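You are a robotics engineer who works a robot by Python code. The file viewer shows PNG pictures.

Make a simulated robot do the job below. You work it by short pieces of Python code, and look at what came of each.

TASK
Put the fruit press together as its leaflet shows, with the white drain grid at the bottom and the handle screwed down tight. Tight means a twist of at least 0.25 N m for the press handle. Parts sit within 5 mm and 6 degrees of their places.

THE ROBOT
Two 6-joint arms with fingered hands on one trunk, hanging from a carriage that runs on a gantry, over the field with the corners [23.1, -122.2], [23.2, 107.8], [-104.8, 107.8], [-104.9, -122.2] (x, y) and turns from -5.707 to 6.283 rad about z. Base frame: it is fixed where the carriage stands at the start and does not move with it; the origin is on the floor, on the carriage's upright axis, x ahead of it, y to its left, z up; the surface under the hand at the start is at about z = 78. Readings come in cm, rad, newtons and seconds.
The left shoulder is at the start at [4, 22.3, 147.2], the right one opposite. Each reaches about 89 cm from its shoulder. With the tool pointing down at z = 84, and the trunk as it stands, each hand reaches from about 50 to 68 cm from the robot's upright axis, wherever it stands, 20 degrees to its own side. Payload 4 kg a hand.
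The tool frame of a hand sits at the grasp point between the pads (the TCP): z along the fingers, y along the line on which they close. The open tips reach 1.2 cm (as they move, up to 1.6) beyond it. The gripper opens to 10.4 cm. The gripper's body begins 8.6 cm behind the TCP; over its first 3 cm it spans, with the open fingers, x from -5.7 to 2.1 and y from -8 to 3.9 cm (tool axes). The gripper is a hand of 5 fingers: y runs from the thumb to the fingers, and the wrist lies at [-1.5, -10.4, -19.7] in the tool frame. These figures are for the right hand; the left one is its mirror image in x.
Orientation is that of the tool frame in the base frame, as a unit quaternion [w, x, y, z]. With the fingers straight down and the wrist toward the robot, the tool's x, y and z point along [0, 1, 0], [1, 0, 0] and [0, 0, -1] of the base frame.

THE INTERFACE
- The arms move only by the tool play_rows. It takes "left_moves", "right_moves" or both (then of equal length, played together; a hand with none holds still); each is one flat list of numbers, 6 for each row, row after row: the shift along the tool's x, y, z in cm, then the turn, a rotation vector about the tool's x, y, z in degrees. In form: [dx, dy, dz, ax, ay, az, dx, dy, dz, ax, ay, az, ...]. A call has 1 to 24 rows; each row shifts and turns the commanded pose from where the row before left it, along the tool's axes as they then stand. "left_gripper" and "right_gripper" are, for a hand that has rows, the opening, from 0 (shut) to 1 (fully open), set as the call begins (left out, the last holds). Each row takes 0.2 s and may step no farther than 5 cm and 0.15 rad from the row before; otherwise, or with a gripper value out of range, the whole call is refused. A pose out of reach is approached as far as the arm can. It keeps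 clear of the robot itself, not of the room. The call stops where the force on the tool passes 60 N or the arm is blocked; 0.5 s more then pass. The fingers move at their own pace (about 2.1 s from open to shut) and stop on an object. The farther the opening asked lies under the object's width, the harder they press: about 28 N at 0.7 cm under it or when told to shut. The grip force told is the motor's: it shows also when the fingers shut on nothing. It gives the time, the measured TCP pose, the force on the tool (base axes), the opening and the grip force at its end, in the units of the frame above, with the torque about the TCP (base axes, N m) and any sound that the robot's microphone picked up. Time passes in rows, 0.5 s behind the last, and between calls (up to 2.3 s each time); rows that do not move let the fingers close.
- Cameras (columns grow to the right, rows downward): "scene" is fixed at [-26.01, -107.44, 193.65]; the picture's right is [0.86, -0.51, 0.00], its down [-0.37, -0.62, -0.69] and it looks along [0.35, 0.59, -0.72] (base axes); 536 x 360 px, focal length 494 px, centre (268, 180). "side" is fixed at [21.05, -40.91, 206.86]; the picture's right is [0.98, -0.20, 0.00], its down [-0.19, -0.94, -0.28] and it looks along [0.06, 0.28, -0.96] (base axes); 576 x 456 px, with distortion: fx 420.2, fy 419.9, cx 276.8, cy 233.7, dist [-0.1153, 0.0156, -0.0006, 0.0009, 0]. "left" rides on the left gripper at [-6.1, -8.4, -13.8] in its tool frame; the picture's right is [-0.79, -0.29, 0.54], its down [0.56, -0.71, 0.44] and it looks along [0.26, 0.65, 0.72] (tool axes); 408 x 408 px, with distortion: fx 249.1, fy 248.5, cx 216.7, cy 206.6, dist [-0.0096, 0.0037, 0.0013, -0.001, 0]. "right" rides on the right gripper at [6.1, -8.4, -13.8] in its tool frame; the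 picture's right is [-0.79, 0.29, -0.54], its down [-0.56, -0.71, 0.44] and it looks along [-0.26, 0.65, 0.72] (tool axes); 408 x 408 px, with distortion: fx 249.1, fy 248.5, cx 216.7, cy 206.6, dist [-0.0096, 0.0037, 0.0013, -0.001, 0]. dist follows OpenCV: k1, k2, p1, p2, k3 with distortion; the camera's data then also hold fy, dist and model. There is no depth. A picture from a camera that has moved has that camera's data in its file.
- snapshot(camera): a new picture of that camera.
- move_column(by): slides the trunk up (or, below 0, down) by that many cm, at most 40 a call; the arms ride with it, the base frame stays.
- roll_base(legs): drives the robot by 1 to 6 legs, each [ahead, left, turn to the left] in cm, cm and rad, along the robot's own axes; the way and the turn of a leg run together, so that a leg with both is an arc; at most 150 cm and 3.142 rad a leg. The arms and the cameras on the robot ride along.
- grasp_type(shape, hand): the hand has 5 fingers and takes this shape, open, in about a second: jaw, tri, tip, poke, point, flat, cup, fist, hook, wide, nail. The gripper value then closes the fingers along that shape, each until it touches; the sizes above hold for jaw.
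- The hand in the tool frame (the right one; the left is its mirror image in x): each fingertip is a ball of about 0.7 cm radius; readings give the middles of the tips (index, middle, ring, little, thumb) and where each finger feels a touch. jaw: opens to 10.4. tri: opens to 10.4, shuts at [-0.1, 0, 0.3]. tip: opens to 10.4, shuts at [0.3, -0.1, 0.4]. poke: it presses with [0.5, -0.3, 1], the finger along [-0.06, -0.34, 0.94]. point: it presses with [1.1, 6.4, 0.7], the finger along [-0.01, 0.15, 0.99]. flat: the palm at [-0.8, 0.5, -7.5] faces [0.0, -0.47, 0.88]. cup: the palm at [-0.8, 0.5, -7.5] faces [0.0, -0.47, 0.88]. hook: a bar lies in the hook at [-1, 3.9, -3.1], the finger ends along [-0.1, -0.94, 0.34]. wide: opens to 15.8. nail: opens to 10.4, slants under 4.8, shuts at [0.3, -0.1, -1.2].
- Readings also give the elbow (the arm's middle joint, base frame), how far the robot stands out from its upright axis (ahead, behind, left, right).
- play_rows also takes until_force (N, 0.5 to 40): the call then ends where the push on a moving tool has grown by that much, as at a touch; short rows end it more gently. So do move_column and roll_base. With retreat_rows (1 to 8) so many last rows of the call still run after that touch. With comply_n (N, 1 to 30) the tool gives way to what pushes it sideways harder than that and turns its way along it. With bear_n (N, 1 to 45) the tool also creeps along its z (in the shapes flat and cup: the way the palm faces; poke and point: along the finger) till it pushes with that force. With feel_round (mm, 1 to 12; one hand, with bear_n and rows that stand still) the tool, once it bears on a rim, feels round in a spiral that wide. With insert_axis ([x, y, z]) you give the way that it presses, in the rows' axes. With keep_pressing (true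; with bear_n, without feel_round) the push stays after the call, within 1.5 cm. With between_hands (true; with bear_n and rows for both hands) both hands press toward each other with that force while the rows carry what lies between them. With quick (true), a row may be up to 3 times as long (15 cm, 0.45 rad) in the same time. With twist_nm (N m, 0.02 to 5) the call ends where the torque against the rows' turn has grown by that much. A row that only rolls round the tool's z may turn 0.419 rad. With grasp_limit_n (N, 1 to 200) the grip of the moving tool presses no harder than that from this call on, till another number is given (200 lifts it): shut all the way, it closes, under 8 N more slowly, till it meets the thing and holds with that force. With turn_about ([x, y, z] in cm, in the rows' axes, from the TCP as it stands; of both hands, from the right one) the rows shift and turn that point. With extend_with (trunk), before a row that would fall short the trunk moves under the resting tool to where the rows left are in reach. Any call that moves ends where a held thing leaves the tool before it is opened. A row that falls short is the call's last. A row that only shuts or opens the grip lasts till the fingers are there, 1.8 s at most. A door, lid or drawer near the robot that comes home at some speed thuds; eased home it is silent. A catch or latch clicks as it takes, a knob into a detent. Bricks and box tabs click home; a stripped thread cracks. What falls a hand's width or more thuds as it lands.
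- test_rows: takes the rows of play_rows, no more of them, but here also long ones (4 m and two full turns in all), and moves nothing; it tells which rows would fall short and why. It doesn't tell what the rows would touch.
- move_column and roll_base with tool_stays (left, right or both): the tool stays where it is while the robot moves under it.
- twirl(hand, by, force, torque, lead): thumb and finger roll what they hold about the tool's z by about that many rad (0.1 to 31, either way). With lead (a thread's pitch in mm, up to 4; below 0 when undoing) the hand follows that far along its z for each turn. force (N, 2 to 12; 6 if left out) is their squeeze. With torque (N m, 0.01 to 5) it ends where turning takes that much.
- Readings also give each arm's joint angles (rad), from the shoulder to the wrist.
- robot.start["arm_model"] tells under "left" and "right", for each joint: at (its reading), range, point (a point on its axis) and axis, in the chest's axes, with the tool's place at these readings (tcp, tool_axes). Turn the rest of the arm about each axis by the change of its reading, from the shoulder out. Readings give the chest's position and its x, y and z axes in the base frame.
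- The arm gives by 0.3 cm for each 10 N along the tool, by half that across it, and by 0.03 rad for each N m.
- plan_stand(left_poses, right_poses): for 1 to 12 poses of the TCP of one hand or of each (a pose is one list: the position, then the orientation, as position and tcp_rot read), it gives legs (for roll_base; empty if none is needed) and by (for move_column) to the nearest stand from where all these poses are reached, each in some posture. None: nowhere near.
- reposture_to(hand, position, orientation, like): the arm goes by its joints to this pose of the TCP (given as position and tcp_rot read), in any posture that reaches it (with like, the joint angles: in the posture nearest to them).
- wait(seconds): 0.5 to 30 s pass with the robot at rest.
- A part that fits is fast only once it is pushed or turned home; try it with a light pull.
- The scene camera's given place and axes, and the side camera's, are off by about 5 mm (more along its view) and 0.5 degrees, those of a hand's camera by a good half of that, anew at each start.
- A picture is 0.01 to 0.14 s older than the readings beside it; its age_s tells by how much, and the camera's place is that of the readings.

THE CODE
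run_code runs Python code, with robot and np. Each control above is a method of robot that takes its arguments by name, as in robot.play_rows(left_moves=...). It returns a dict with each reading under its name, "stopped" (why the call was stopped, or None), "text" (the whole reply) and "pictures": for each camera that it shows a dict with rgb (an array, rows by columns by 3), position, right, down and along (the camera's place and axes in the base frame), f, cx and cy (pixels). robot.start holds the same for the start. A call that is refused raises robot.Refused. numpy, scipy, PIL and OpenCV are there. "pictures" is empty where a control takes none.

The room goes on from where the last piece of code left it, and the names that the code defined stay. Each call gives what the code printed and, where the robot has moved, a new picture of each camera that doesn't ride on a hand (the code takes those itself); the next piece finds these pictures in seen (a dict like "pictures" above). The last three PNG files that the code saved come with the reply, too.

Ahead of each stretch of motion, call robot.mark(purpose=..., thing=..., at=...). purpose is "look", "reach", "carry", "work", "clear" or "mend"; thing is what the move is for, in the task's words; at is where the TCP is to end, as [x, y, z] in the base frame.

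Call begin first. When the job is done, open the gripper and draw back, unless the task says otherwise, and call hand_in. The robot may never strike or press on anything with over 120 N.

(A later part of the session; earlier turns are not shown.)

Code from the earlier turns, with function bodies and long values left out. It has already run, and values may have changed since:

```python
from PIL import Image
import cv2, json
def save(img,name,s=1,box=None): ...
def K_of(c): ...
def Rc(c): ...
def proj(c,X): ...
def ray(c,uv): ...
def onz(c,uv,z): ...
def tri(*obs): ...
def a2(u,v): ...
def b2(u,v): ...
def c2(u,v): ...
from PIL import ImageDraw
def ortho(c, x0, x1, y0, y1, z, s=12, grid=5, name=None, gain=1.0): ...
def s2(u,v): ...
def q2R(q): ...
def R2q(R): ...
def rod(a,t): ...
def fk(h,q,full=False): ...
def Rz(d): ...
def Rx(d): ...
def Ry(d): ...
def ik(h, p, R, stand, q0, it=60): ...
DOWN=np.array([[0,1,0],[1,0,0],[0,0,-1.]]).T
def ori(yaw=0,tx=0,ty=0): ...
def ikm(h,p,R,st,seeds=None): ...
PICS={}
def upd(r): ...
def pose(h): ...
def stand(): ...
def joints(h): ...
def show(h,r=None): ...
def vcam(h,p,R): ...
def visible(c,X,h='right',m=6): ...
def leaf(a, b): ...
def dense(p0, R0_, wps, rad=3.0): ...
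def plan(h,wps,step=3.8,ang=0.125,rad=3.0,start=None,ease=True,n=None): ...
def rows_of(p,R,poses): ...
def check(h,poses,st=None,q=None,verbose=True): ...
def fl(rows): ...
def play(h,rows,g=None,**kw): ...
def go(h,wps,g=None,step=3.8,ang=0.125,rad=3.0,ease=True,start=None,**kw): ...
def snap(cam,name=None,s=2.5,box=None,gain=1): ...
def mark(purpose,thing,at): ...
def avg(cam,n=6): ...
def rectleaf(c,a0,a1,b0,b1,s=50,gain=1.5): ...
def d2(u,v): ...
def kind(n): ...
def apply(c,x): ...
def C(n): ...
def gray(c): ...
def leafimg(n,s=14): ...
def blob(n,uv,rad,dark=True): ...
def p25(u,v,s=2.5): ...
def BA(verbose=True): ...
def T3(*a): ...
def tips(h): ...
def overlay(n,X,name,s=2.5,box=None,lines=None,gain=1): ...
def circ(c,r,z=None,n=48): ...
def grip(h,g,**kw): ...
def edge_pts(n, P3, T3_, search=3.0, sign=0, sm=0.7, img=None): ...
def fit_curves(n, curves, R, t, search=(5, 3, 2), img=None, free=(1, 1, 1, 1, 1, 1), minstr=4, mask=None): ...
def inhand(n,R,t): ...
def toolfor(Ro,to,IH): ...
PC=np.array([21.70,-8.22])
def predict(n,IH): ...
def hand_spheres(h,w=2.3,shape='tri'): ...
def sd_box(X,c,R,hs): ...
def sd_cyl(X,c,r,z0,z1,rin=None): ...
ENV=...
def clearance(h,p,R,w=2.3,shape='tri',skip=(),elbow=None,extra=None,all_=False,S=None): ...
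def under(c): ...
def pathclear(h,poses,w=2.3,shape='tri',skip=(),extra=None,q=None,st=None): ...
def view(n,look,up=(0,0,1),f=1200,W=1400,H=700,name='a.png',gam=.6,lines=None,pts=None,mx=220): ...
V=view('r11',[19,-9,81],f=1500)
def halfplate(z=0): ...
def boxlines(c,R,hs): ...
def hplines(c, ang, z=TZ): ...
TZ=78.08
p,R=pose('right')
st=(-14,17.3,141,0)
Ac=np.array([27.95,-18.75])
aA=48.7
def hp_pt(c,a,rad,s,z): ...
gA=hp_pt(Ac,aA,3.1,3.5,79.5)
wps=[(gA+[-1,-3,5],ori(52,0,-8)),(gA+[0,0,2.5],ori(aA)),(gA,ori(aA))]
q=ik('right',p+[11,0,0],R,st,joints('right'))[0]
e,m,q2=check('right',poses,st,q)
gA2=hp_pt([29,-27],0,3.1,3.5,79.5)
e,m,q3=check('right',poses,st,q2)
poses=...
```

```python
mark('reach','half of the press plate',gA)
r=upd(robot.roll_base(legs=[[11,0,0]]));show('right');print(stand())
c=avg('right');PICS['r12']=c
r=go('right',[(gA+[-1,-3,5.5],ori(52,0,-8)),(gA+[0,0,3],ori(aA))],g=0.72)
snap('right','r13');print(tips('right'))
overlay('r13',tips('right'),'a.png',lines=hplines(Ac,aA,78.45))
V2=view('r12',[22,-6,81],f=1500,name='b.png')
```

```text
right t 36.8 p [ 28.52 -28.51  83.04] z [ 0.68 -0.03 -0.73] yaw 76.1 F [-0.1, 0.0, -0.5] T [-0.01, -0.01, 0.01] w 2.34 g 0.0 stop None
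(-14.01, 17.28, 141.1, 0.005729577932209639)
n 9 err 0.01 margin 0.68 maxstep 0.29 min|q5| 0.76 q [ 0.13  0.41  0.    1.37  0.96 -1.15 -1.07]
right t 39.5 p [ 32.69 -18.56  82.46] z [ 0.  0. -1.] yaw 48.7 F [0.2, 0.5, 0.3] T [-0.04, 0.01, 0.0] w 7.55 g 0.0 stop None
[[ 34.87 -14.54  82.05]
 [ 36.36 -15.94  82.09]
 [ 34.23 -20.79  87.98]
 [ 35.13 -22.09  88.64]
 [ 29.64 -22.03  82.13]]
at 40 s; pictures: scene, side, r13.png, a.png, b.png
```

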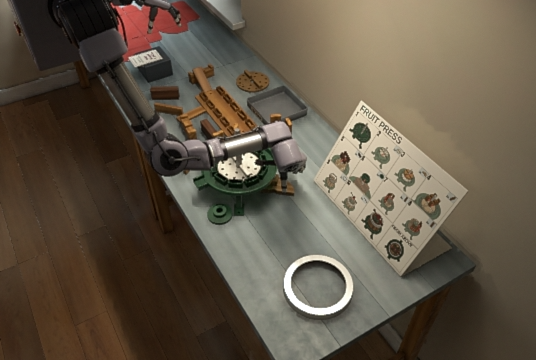

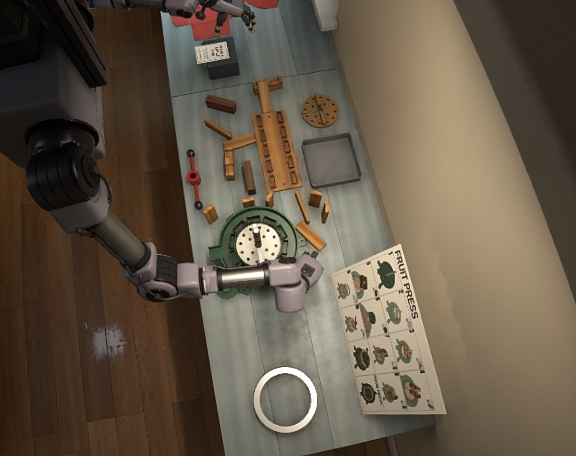

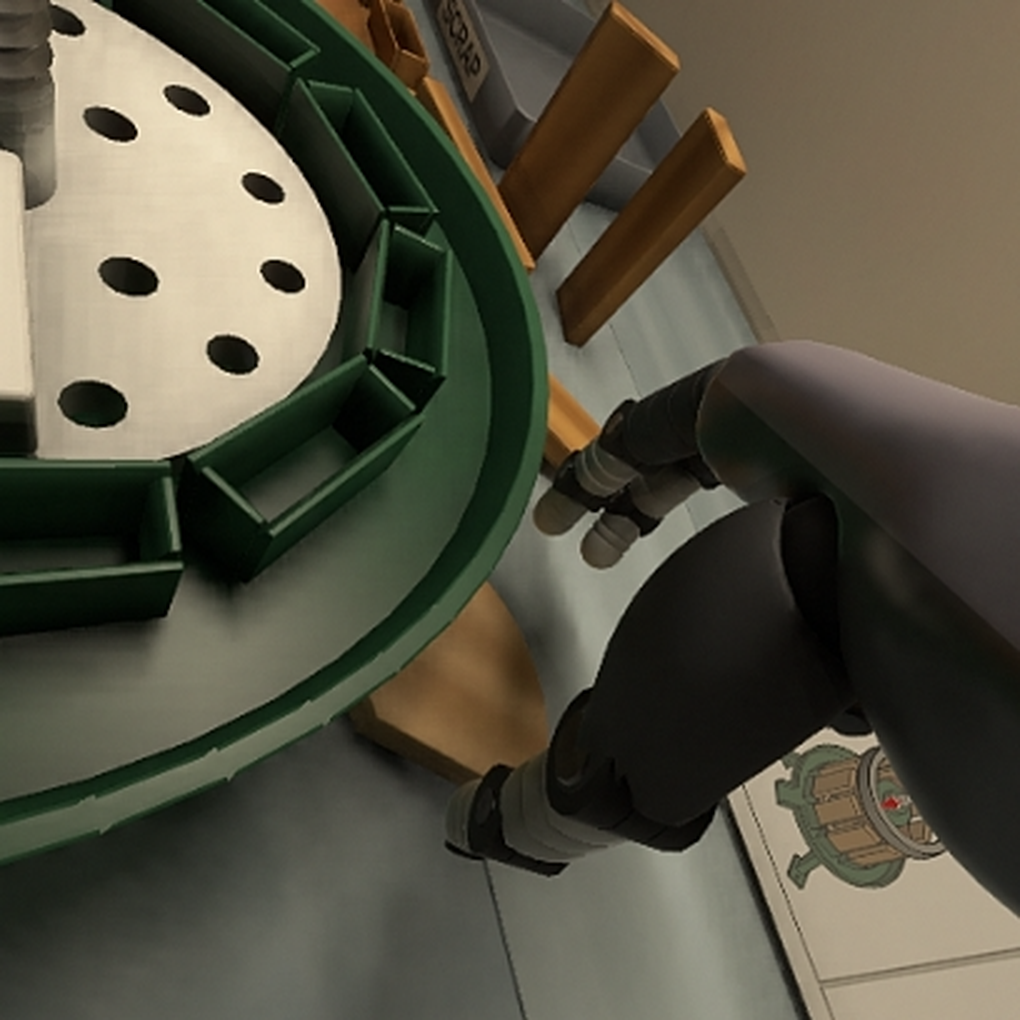

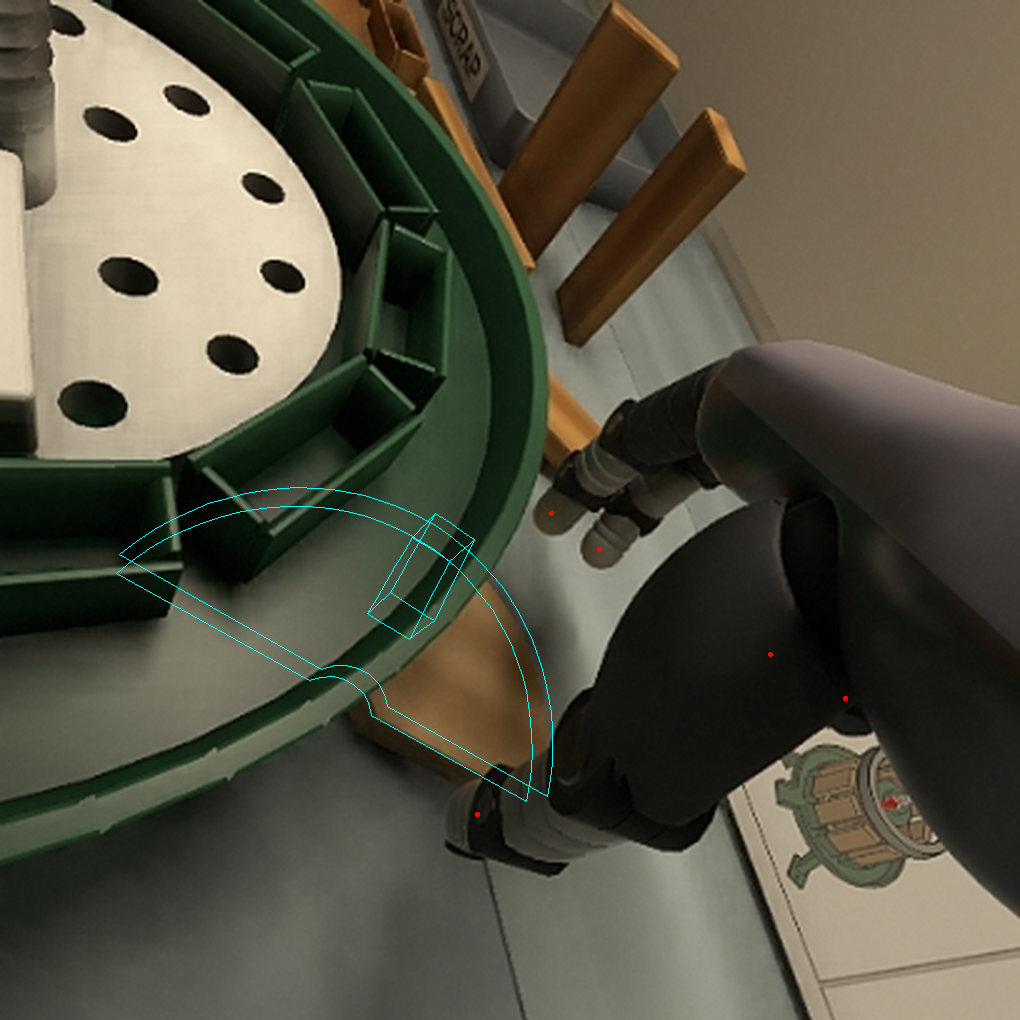

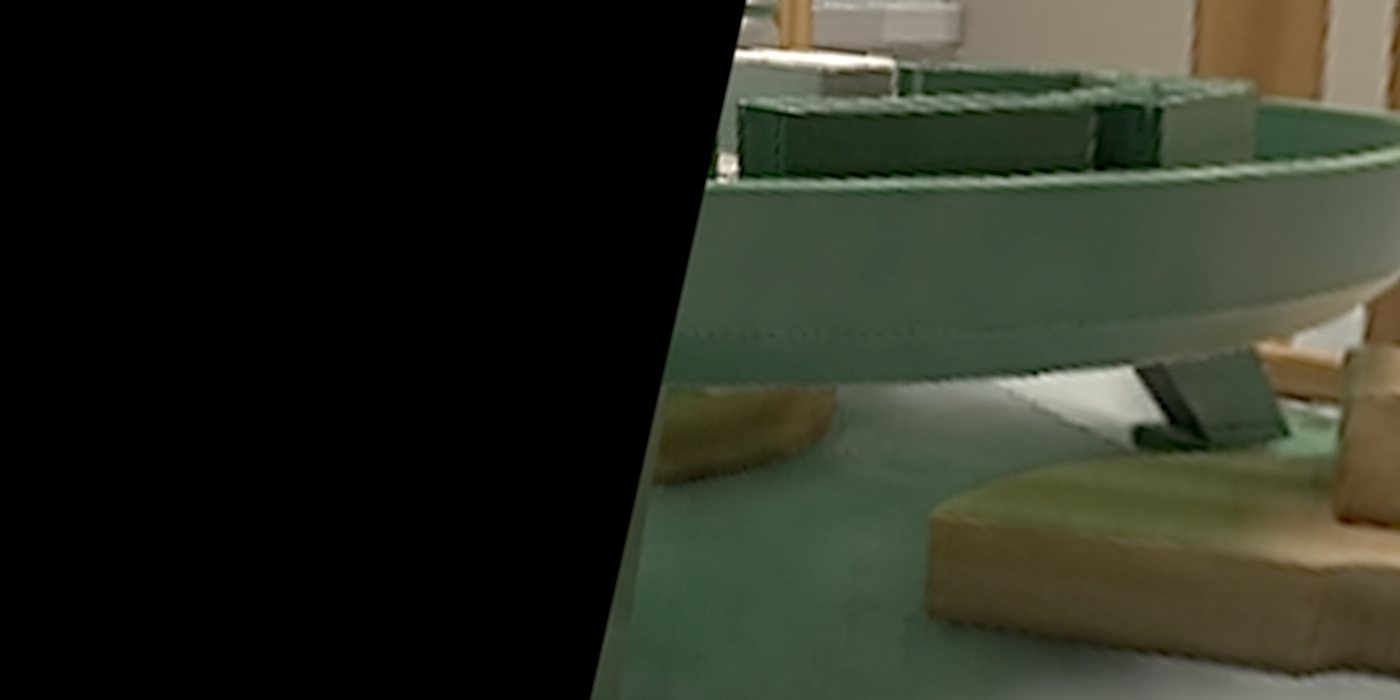

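```python
gA=gA-np.array([.13,.15,0])
r=go('right',[(gA,ori(aA))],step=1.0,until_force=4)
r=grip('right',0.2,grasp_limit_n=9)
snap('right','r14')
if r['right_width']>3.3:
    mark('work','half of the press plate',gA2)
    r=go('right',[(gA+[1.5,-3,.05],ori(40)),(gA2+[0,0,.05],ori(0))],step=1.6,ang=.09)
    snap('right','r15')
```

```text
n 5 err 0.01 margin 0.78 maxstep 0.04 min|q5| 1.10 q [ 0.16  0.38  0.    1.24  0.97 -1.1  -1.16]
right t 41.3 p [ 32.33 -18.99  79.57] z [-0. -0. -1.] yaw 48.9 F [0.1, 0.2, 0.1] T [-0.01, 0.0, -0.01] w 7.55 g 0.0 stop None
right t 43.0 p [ 32.32 -18.99  79.57] z [-0. -0. -1.] yaw 48.9 F [0.2, -0.2, 0.5] T [0.01, 0.0, 0.0] w 3.04 g 4.2 stop None
    right_touch: [[1.01, 1.42, 0.26], -, -, -, -]
[[0.7, 1.97, 0.29], [-0.96, 1.76, 0.16], [-2.6, -0.71, -6.05], [-4.22, -0.98, -6.67], [0.1, -2.22, 0.15]]
at 43 s; pictures: scene, side, r14.png
```

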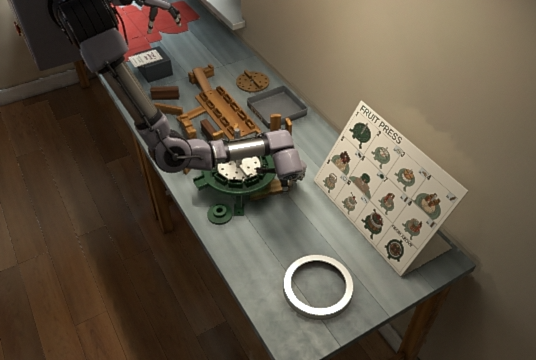

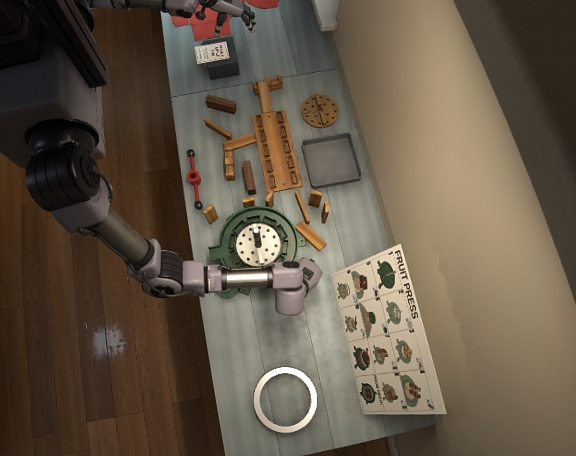

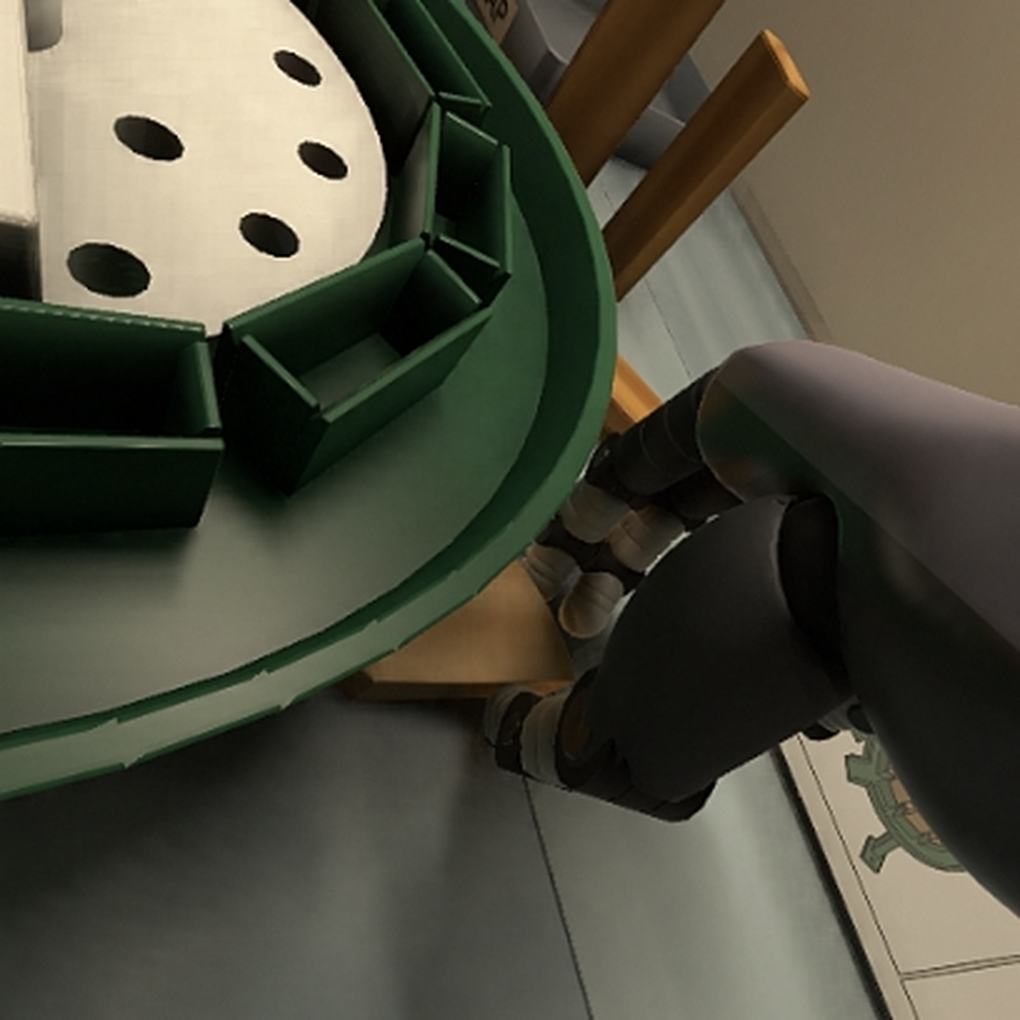

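```python
ortho(C('r14'),24,38,-26,-12,79.65,60,1,'a.png',2.2)
save(seen['scene']['rgb'],'b.png',10,(250,140,330,210))
print(tips('right'))
print(onz(C('r14'),[p25(373,681),p25(570,683),p25(520,562),p25(555,620),p25(573,670)],79.65))
```

```text
[[ 33.09 -17.05  79.27]
 [ 34.2  -18.3   79.4 ]
 [ 33.82 -21.21  85.63]
 [ 34.86 -22.48  86.25]
 [ 30.78 -20.6   79.43]]
[[ 27.69 -19.05  79.65]
 [ 33.   -20.26  79.65]
 [ 32.62 -16.66  79.65]
 [ 33.18 -18.49  79.65]
 [ 33.24 -19.95  79.65]]
at 43 s; pictures: a.png, b.png
```

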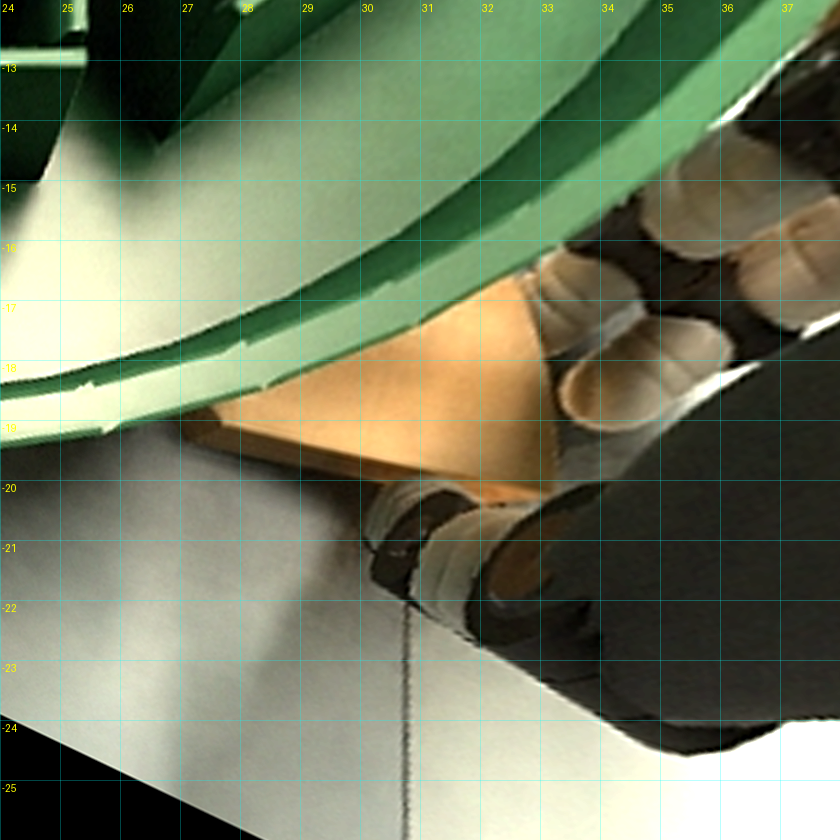

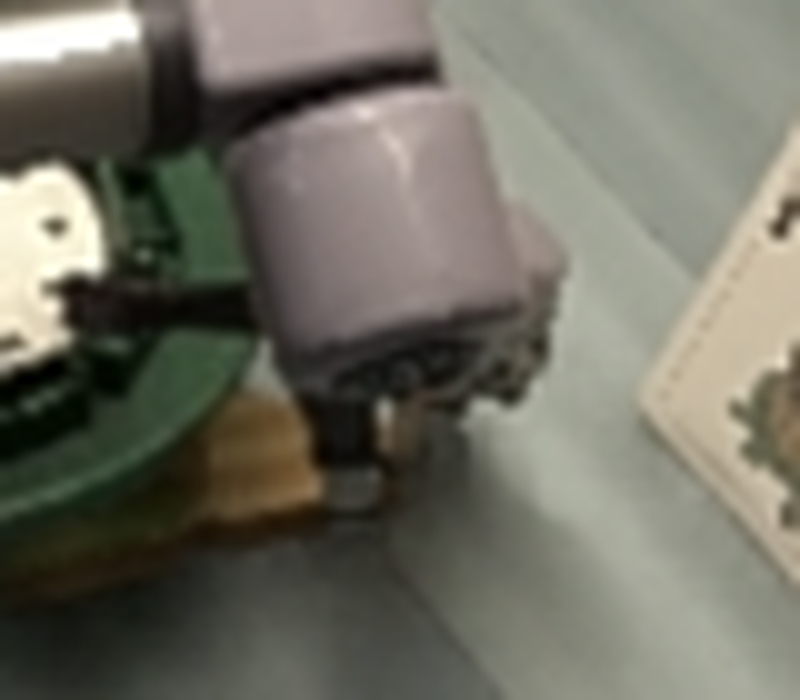

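```python
mark('mend','half of the press plate',[31.4,-18.5,80.8])
p,R=pose('right')
r=go('right',[(p+[.15,-.15,2.3],ori(46))],g=0.33,step=1.2)
tg=np.array([31.45,-18.55,81.15])
print(clearance('right',tg-[0,0,.35],ori(42),0.4,all_=2))
r=go('right',[(tg+[0,0,.5],ori(42)),(tg,ori(42))],g=0.05,step=.4,rad=0.3,until_force=3)
print(tips('right'));snap('right','r15')
```

```text
n 4 err 0.00 margin 0.79 maxstep 0.05 min|q5| 1.11 q [ 0.11  0.41  0.    1.36  0.95 -1.11 -1.04]
right t 44.8 p [ 32.69 -19.16  81.74] z [-0. -0. -1.] yaw 46.0 F [-0.1, -0.4, -0.8] T [0.01, -0.06, 0.0] w 3.39 g 0.0 stop None
{'table': (1.52, 16), 'tray': (0.49, 2), 'rim': (0.39, 3)}
n 7 err 0.01 margin 0.79 maxstep 0.02 min|q5| 1.06 q [ 0.06  0.39  0.    1.41  0.91 -1.06 -0.96]
right t 46.6 p [ 31.31 -18.45  81.33] z [-0.  0. -1.] yaw 42.0 F [-0.1, -0.3, -0.3] T [0.02, -0.01, 0.02] w 0.35 g 0.0 stop None
[[ 31.67 -17.31  80.98]
 [ 32.58 -18.6   80.93]
 [ 32.6  -20.91  86.81]
 [ 33.44 -22.24  87.49]
 [ 30.58 -19.09  81.05]]
at 47 s; pictures: scene, side, r15.png
```

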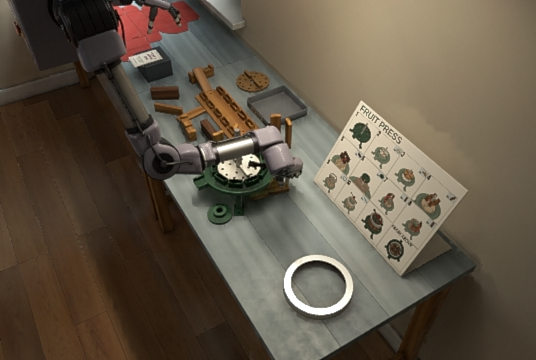

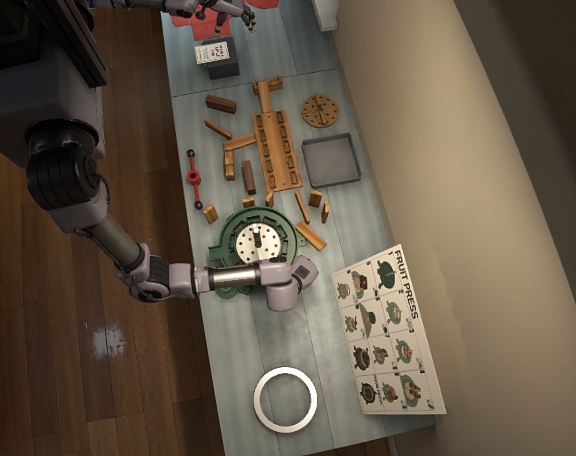

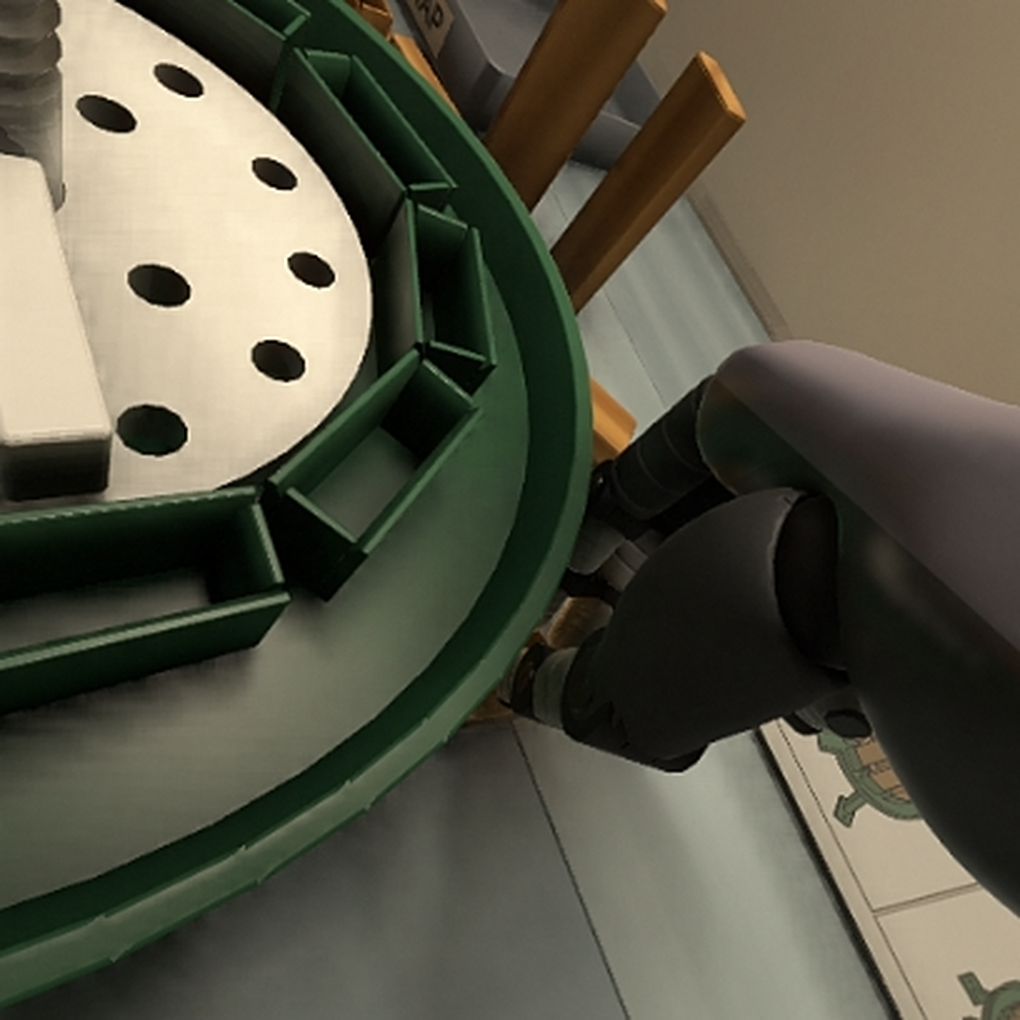

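```python
p,R=pose('right')
r=go('right',[(p+[0,0,-1.0],R)],step=.25,ease=False,until_force=2.5)
p,R=pose('right')
mark('work','half of the press plate',[32.5,-30,80.8])
r=go('right',[(p+[1.2,-4.2,0],ori(22))],step=.8,ease=False,bear_n=4)
snap('right','r16')
```

```text
n 5 err 0.00 margin 0.79 maxstep 0.01 min|q5| 1.04 q [ 0.06  0.39  0.    1.38  0.92 -1.04 -0.98]
right t 47.8 p [ 31.5  -18.42  81.03] z [-0.  0. -1.] yaw 42.0 F [0.8, -0.4, 0.1] T [-0.02, -0.01, 0.02] w 0.42 g 0.0 stop stopped in row 3 (right hand): the force on the tool changed by as much as was asked; the commanded pose now lies on the row's line, as far along as the tool got
    right_touch: [-, -, -, -, [0.3, -1.41, 1.23]]
n 6 err 0.00 margin 0.80 maxstep 0.06 min|q5| 0.88 q [ 0.04  0.41  0.    1.39  0.76 -0.88 -0.6 ]
right t 49.5 p [ 32.58 -22.85  80.72] z [-0.  0. -1.] yaw 22.0 F [0.2, -1.6, 0.8] T [-0.01, 0.03, 0.04] w 0.59 g 0.2 stop None
at 49 s; pictures: scene, side, r16.png
```

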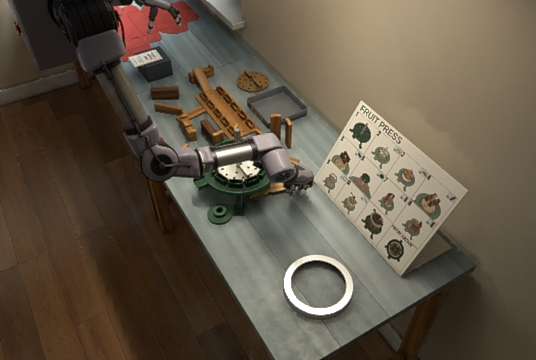

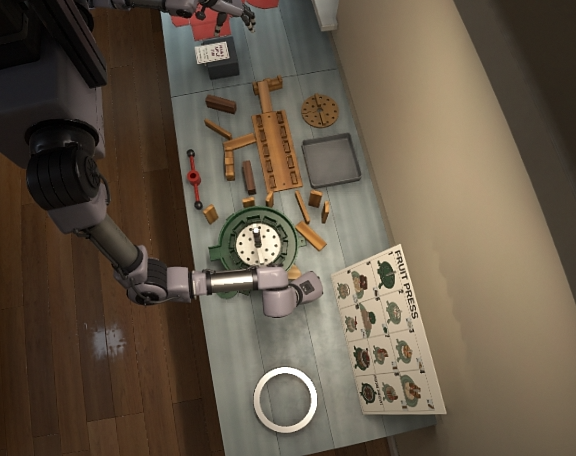

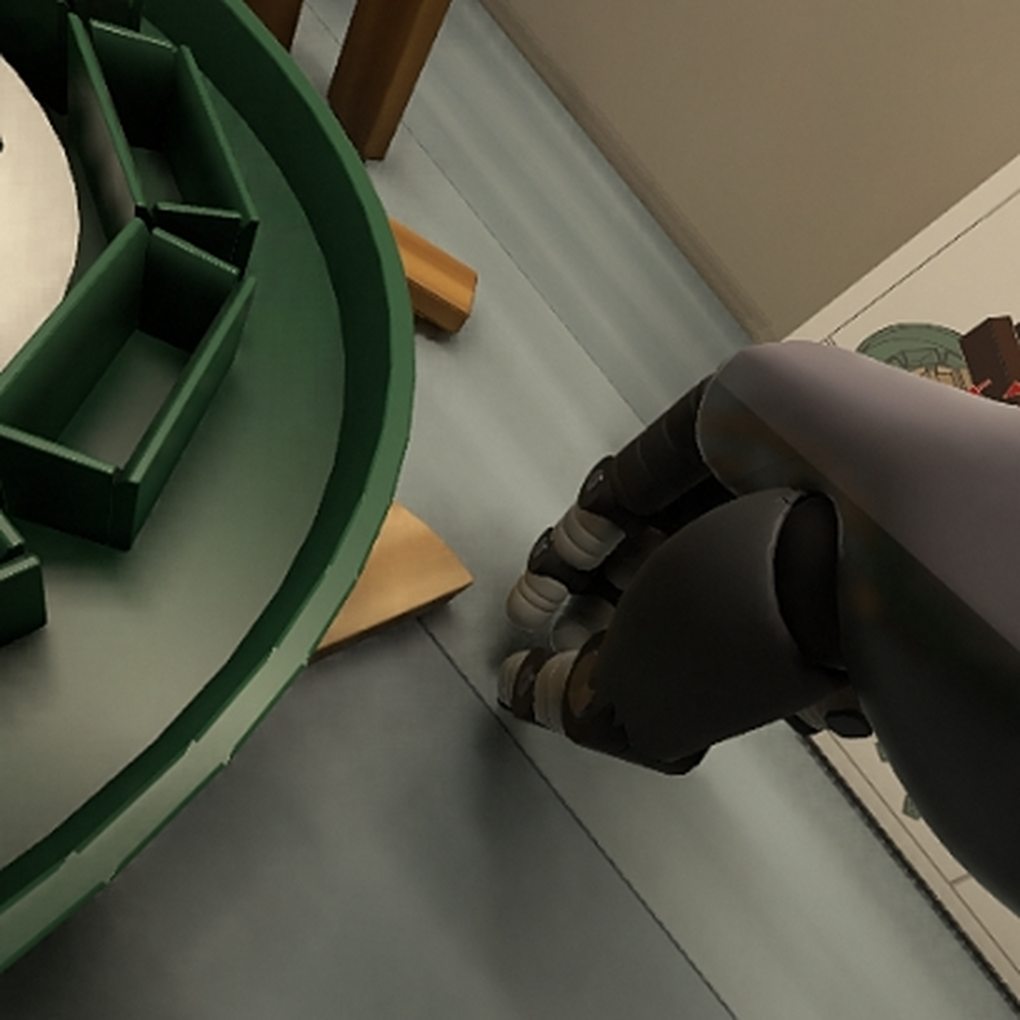

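```python
print(onz(C('r16'),[p25(473,579),p25(320,648),p25(397,503)],79.75))
mark('mend','half of the press plate',[23.5,-26,81])
r=go('right',[([30,-25,85],ori(30,-4)),([23.5,-27,86],ori(42,-10))])
r=upd(robot.grasp_type(shape='flat',hand='right'));show('right');print(r['right_fingertips']);print(tips('right'))
snap('right','r17')
sc=avg('scene');sd=avg('side');PICS['SC17']=sc;PICS['SD17']=sd
overlay('SC17',tips('right'),'a.png',8,(200,140,330,260),gain=1.5);overlay('SD17',tips('right'),'b.png',8,(220,240,350,360),gain=1.3)
```

```text
[[ 33.04 -20.33  79.75]
 [ 28.36 -19.35  79.75]
 [ 32.63 -17.3   79.75]]
n 5 err 0.01 margin 0.86 maxstep 0.25 min|q5| 0.77 q [-0.29  0.85  0.    1.58  1.61 -0.77 -1.15]
right t 50.9 p [ 23.45 -26.86  85.99] z [ 0.13  0.11 -0.98] yaw 42.1 F [-0.1, -0.4, -0.1] T [0.01, 0.02, 0.01] w 0.59 g 0.0 stop None
right t 51.8 p [ 23.47 -26.83  85.98] z [ 0.13  0.12 -0.98] yaw 42.0 F [0.0, 0.0, 0.5] T [0.02, 0.0, -0.01] w 9.63 g 0.1 stop None
[[1.5, 9.45, -2.18], [-1.0, 10.39, -1.71], [-3.42, 8.94, -1.61], [-5.74, 6.71, -2.87], [4.42, 5.42, -4.45]]
[[ 29.09 -19.74  89.78]
 [ 31.51 -20.92  89.49]
 [ 32.08 -23.67  89.14]
 [ 31.84 -27.    90.  ]
 [ 23.89 -20.49  91.3 ]]
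at 52 s; pictures: scene, side, r17.png, a.png, b.png
```

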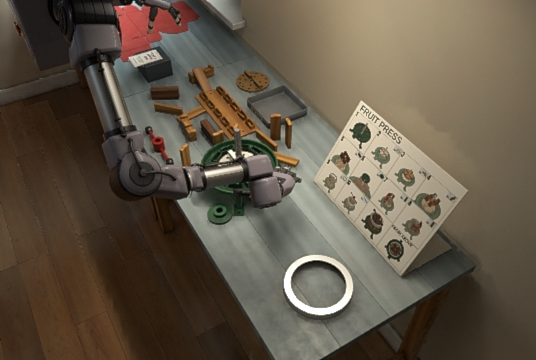

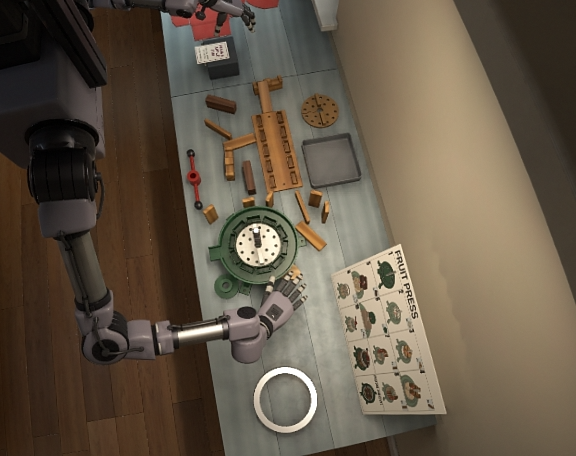

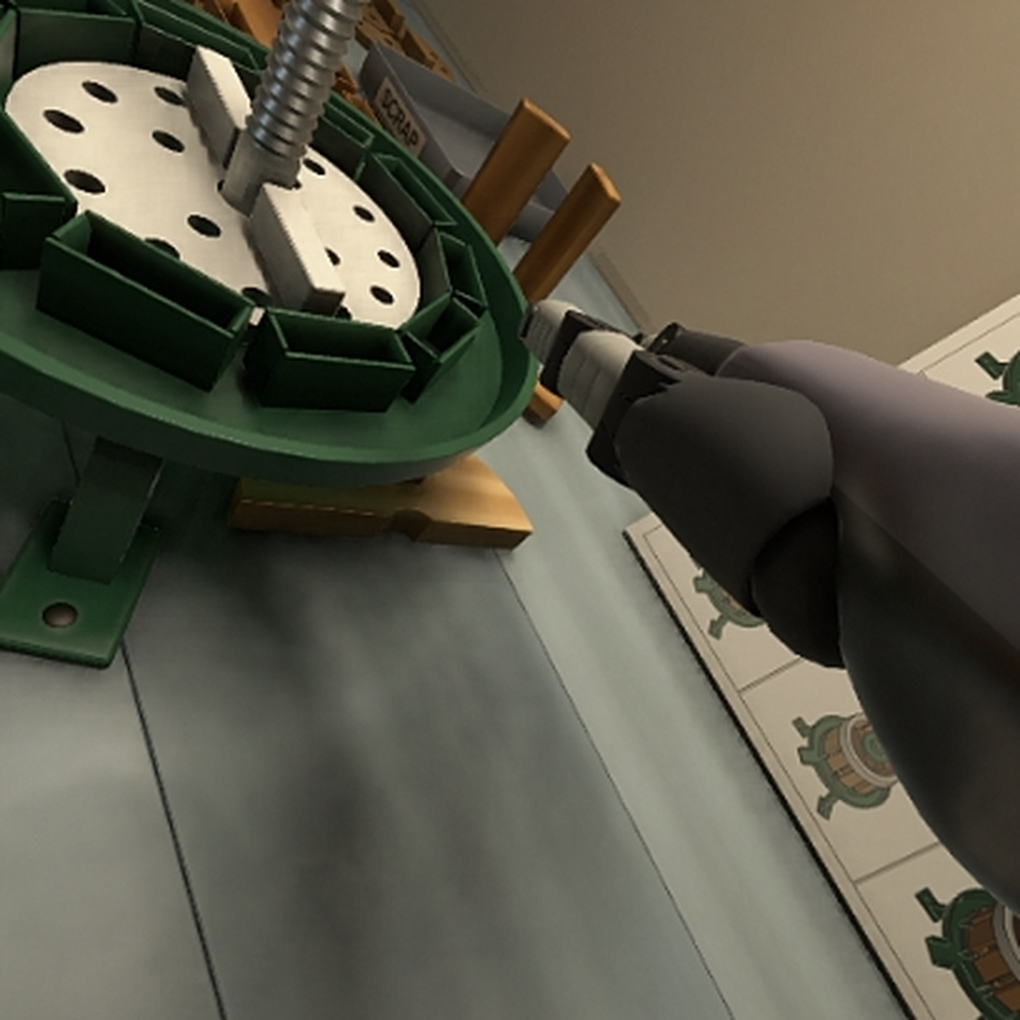

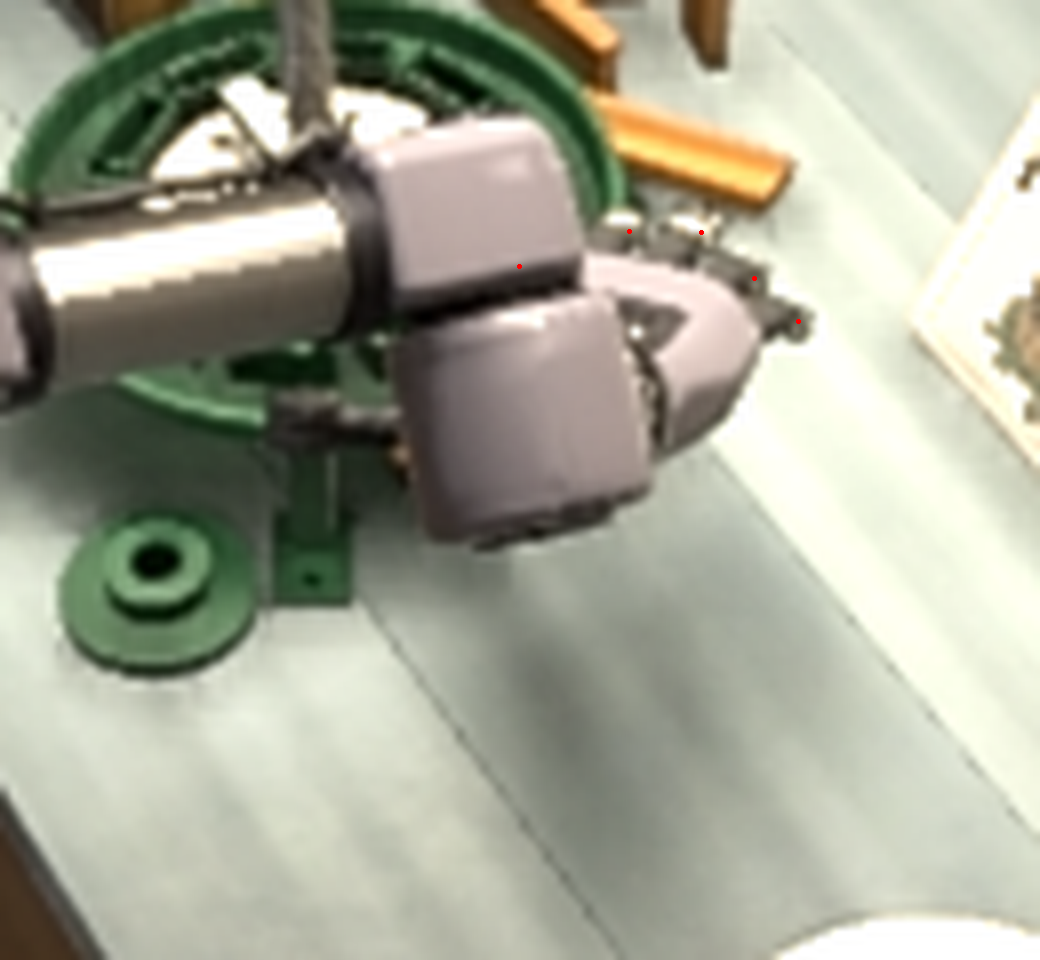

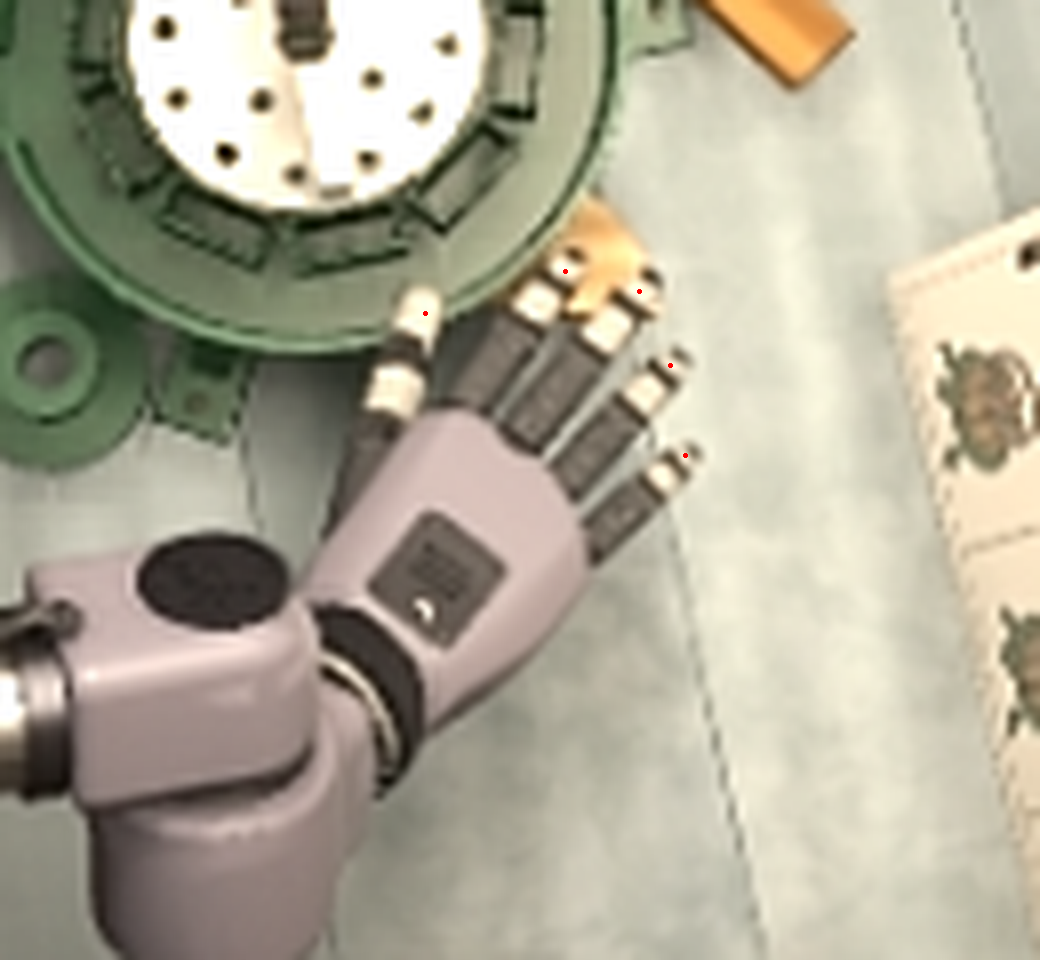

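```python
def flat_spheres(h='right'):
    S=[]
    for tip,kn in [((1.5,9.45,-2.18),(.9,2.2,-7.2)),((-1,10.39,-1.71),(-1,2.6,-7.1)),((-3.42,8.94,-1.61),(-2.8,2,-7.1)),((-5.74,6.71,-2.87),(-4.5,1,-7.5))]:
        for s in np.linspace(0,1,6): S.append((*(np.array(tip)*(1-s)+np.array(kn)*s),.72+.45*s))
    for s in np.linspace(0,1,7): S.append((*(np.array([4.42,5.42,-4.45])*(1-s)+np.array([1.2,-3.5,-9.6])*s),.85+1.1*s))
    S+=[(x,yy,zz,1.9) for x in(.2,-1.8,-3.8) for yy,zz in((1.3,-8.3),(-1,-10),(-3.5,-11.3),(-6,-12.5))]
    S+=[(-1.5,-7.1,-15.3,4.),(-1.5,-10.4,-19.7,5.),(6.1,-8.8,-14.3,2.),(3,-8.5,-15,1.5)]
    S=np.array(S)
    if h=='left': S[:,0]*=-1
    return S
FS=flat_spheres()
p,R=pose('right');X=p+FS[:,:3]@R.T
overlay('SD17',X,'b.png',8,(220,240,350,360),gain=1.3);overlay('r17',X[:-4],'a.png')
def pathclear(h,poses,w=2.3,shape='tri',skip=(),extra=None,q=None,st=None,S=None,lim=2):
    q=joints(h) if q is None else q;worst={};st=st or stand()
    for i,(p,R) in enumerate(poses):
        q,e,m,el=ik(h,p,R,st,q)
        for k,(d,j) in clearance(h,p,R,w,shape,skip,el,extra,all_=lim,S=S).items():
            if k not in worst or d<worst[k][0]: worst[k]=(d,'sph%d'%j,'row%d'%i)
    print('clear',worst);return worst
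TI=np.array([1.5,9.45,-2.18]);TM=np.array([-1,10.39,-1.71]);TC=(TI+TM)/2
def flatR(yaw,tx=-10,roll=0): return Rz(yaw)@Rx(-roll)@DOWN@Rx(tx)
def flatpose(xy,z,yaw,tx=-10,roll=6):
    R=flatR(yaw,tx,roll);return np.r_[xy,z]-R@TC,R
for yaw in(55,62,70):
    p,R=flatpose([30.5,-17.8],80.5,yaw);print(yaw,p,ik('right',p,R,stand(),joints('right'))[:3],clearance('right',p,R,S=FS,all_=2));print((p+FS[[0,6,12,18,24],:3]@R.T))
```

```text
55 [ 25.61 -25.89  76.91] (array([ 0.03,  0.59,  0.  ,  1.08,  1.55, -1.02, -1.72]), 0.00015776530889410298, 0.9914906694095) {'table': (1.59, 12), 'tray': (0.3, 25), 'rim': (0.3, 25)}
[[ 29.18 -17.49  80.52]
 [ 31.82 -18.11  80.48]
 [ 33.01 -20.67  80.39]
 [ 33.44 -23.92  81.48]
 [ 24.17 -19.31  81.74]]
62 [ 26.63 -26.42  76.91] (array([ 0.17,  0.57,  0.  ,  0.9 ,  1.52, -1.16, -1.88]), 0.009591739760337418, 0.848641616104582) {'table': (1.59, 12), 'tray': (0.91, 24), 'rim': (0.91, 24)}
[[ 29.15 -17.65  80.52]
 [ 31.85 -17.95  80.48]
 [ 33.34 -20.34  80.39]
 [ 34.17 -23.51  81.48]
 [ 24.4  -20.07  81.74]]
70 [ 27.87 -26.88  76.91] (array([ 0.44,  0.54,  0.  ,  0.51,  1.42, -1.3 , -2.14]), 0.0017893188971101325, 0.4707976418326343) {'table': (1.59, 12), 'tray': (1.15, 24), 'rim': (1.15, 24)}
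[[ 29.14 -17.84  80.52]
 [ 31.86 -17.76  80.48]
 [ 33.67 -19.92  80.39]
 [ 34.93 -22.95  81.48]
 [ 24.77 -20.89  81.74]]
at 52 s; pictures: b.png, a.png
```

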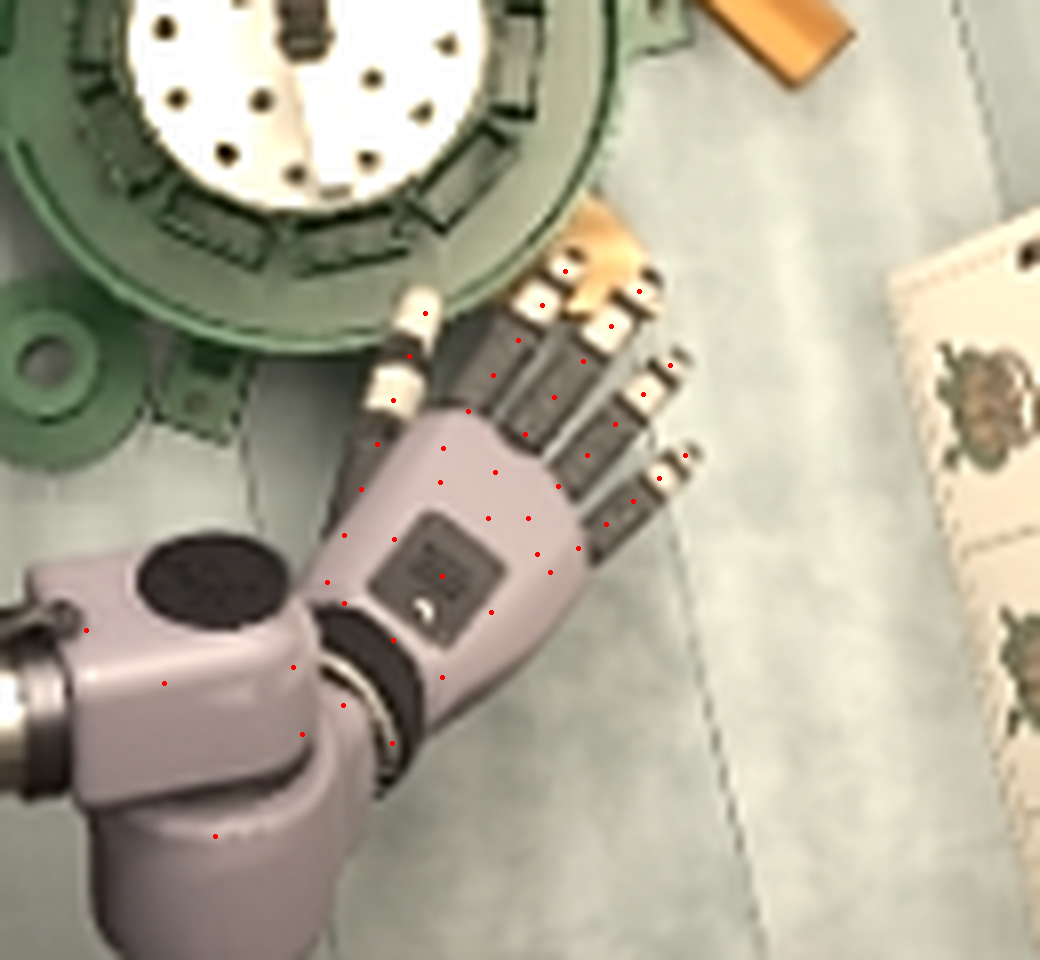

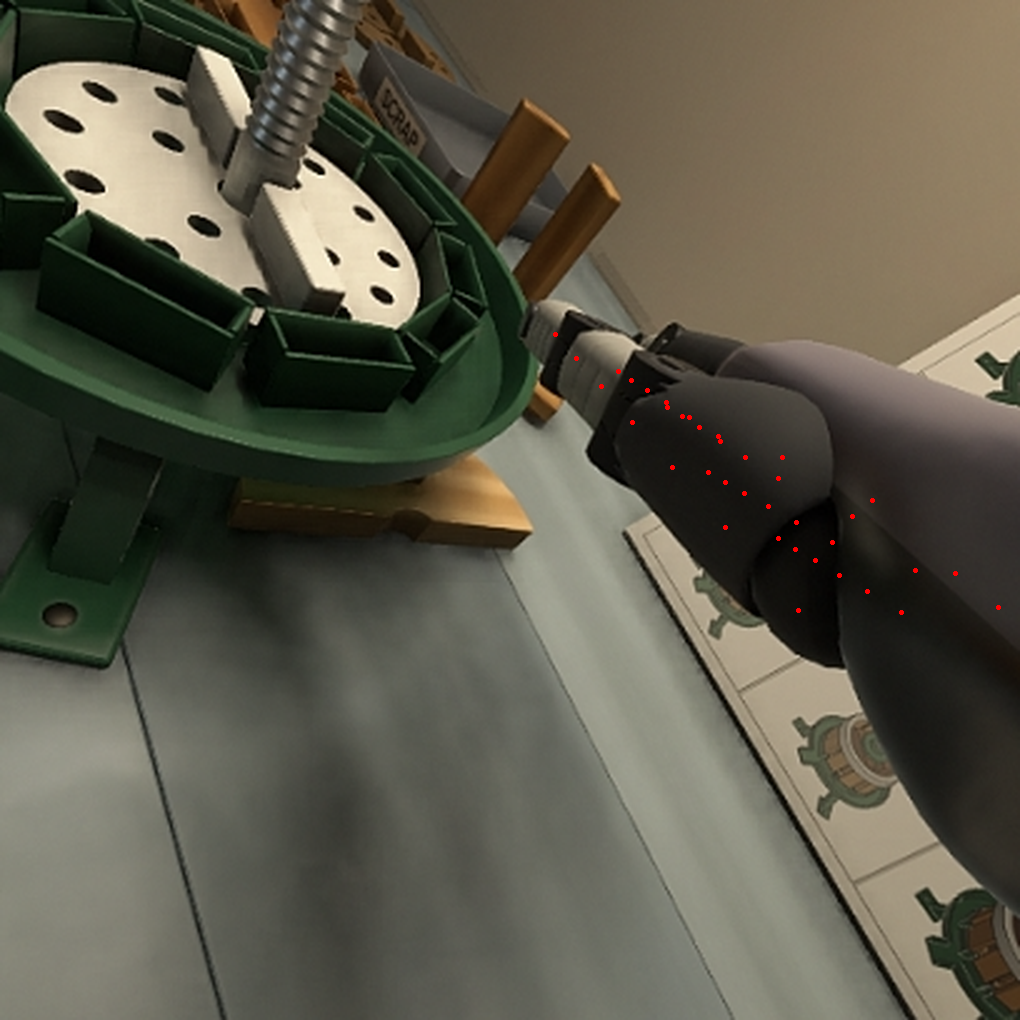

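```python
wps=[flatpose([31,-22,][:2],84.5,58),flatpose([30.4,-17.6],81.2,62)]
rows,poses=plan('right',wps,step=2.2,rad=2);check('right',poses);w=pathclear('right',poses,S=FS)
if min(v[0] for v in w.values())>0.25:
    r=play('right',rows)
    print(tips('right'))
    r=go('right',[flatpose([30.4,-17.6],80.0,62)],step=.25,ease=False,until_force=3);print(tips('right'))
    snap('right','r18')
```

```text
n 7 err 0.01 margin 0.86 maxstep 0.18 min|q5| 0.83 q [ 0.14  0.59  0.    0.97  1.52 -1.15 -1.83]
clear {'tray': (-0.12, 'sph24', 'row5'), 'rim': (-0.12, 'sph24', 'row5')}
at 52 s; pictures: none, as the robot has not moved
```

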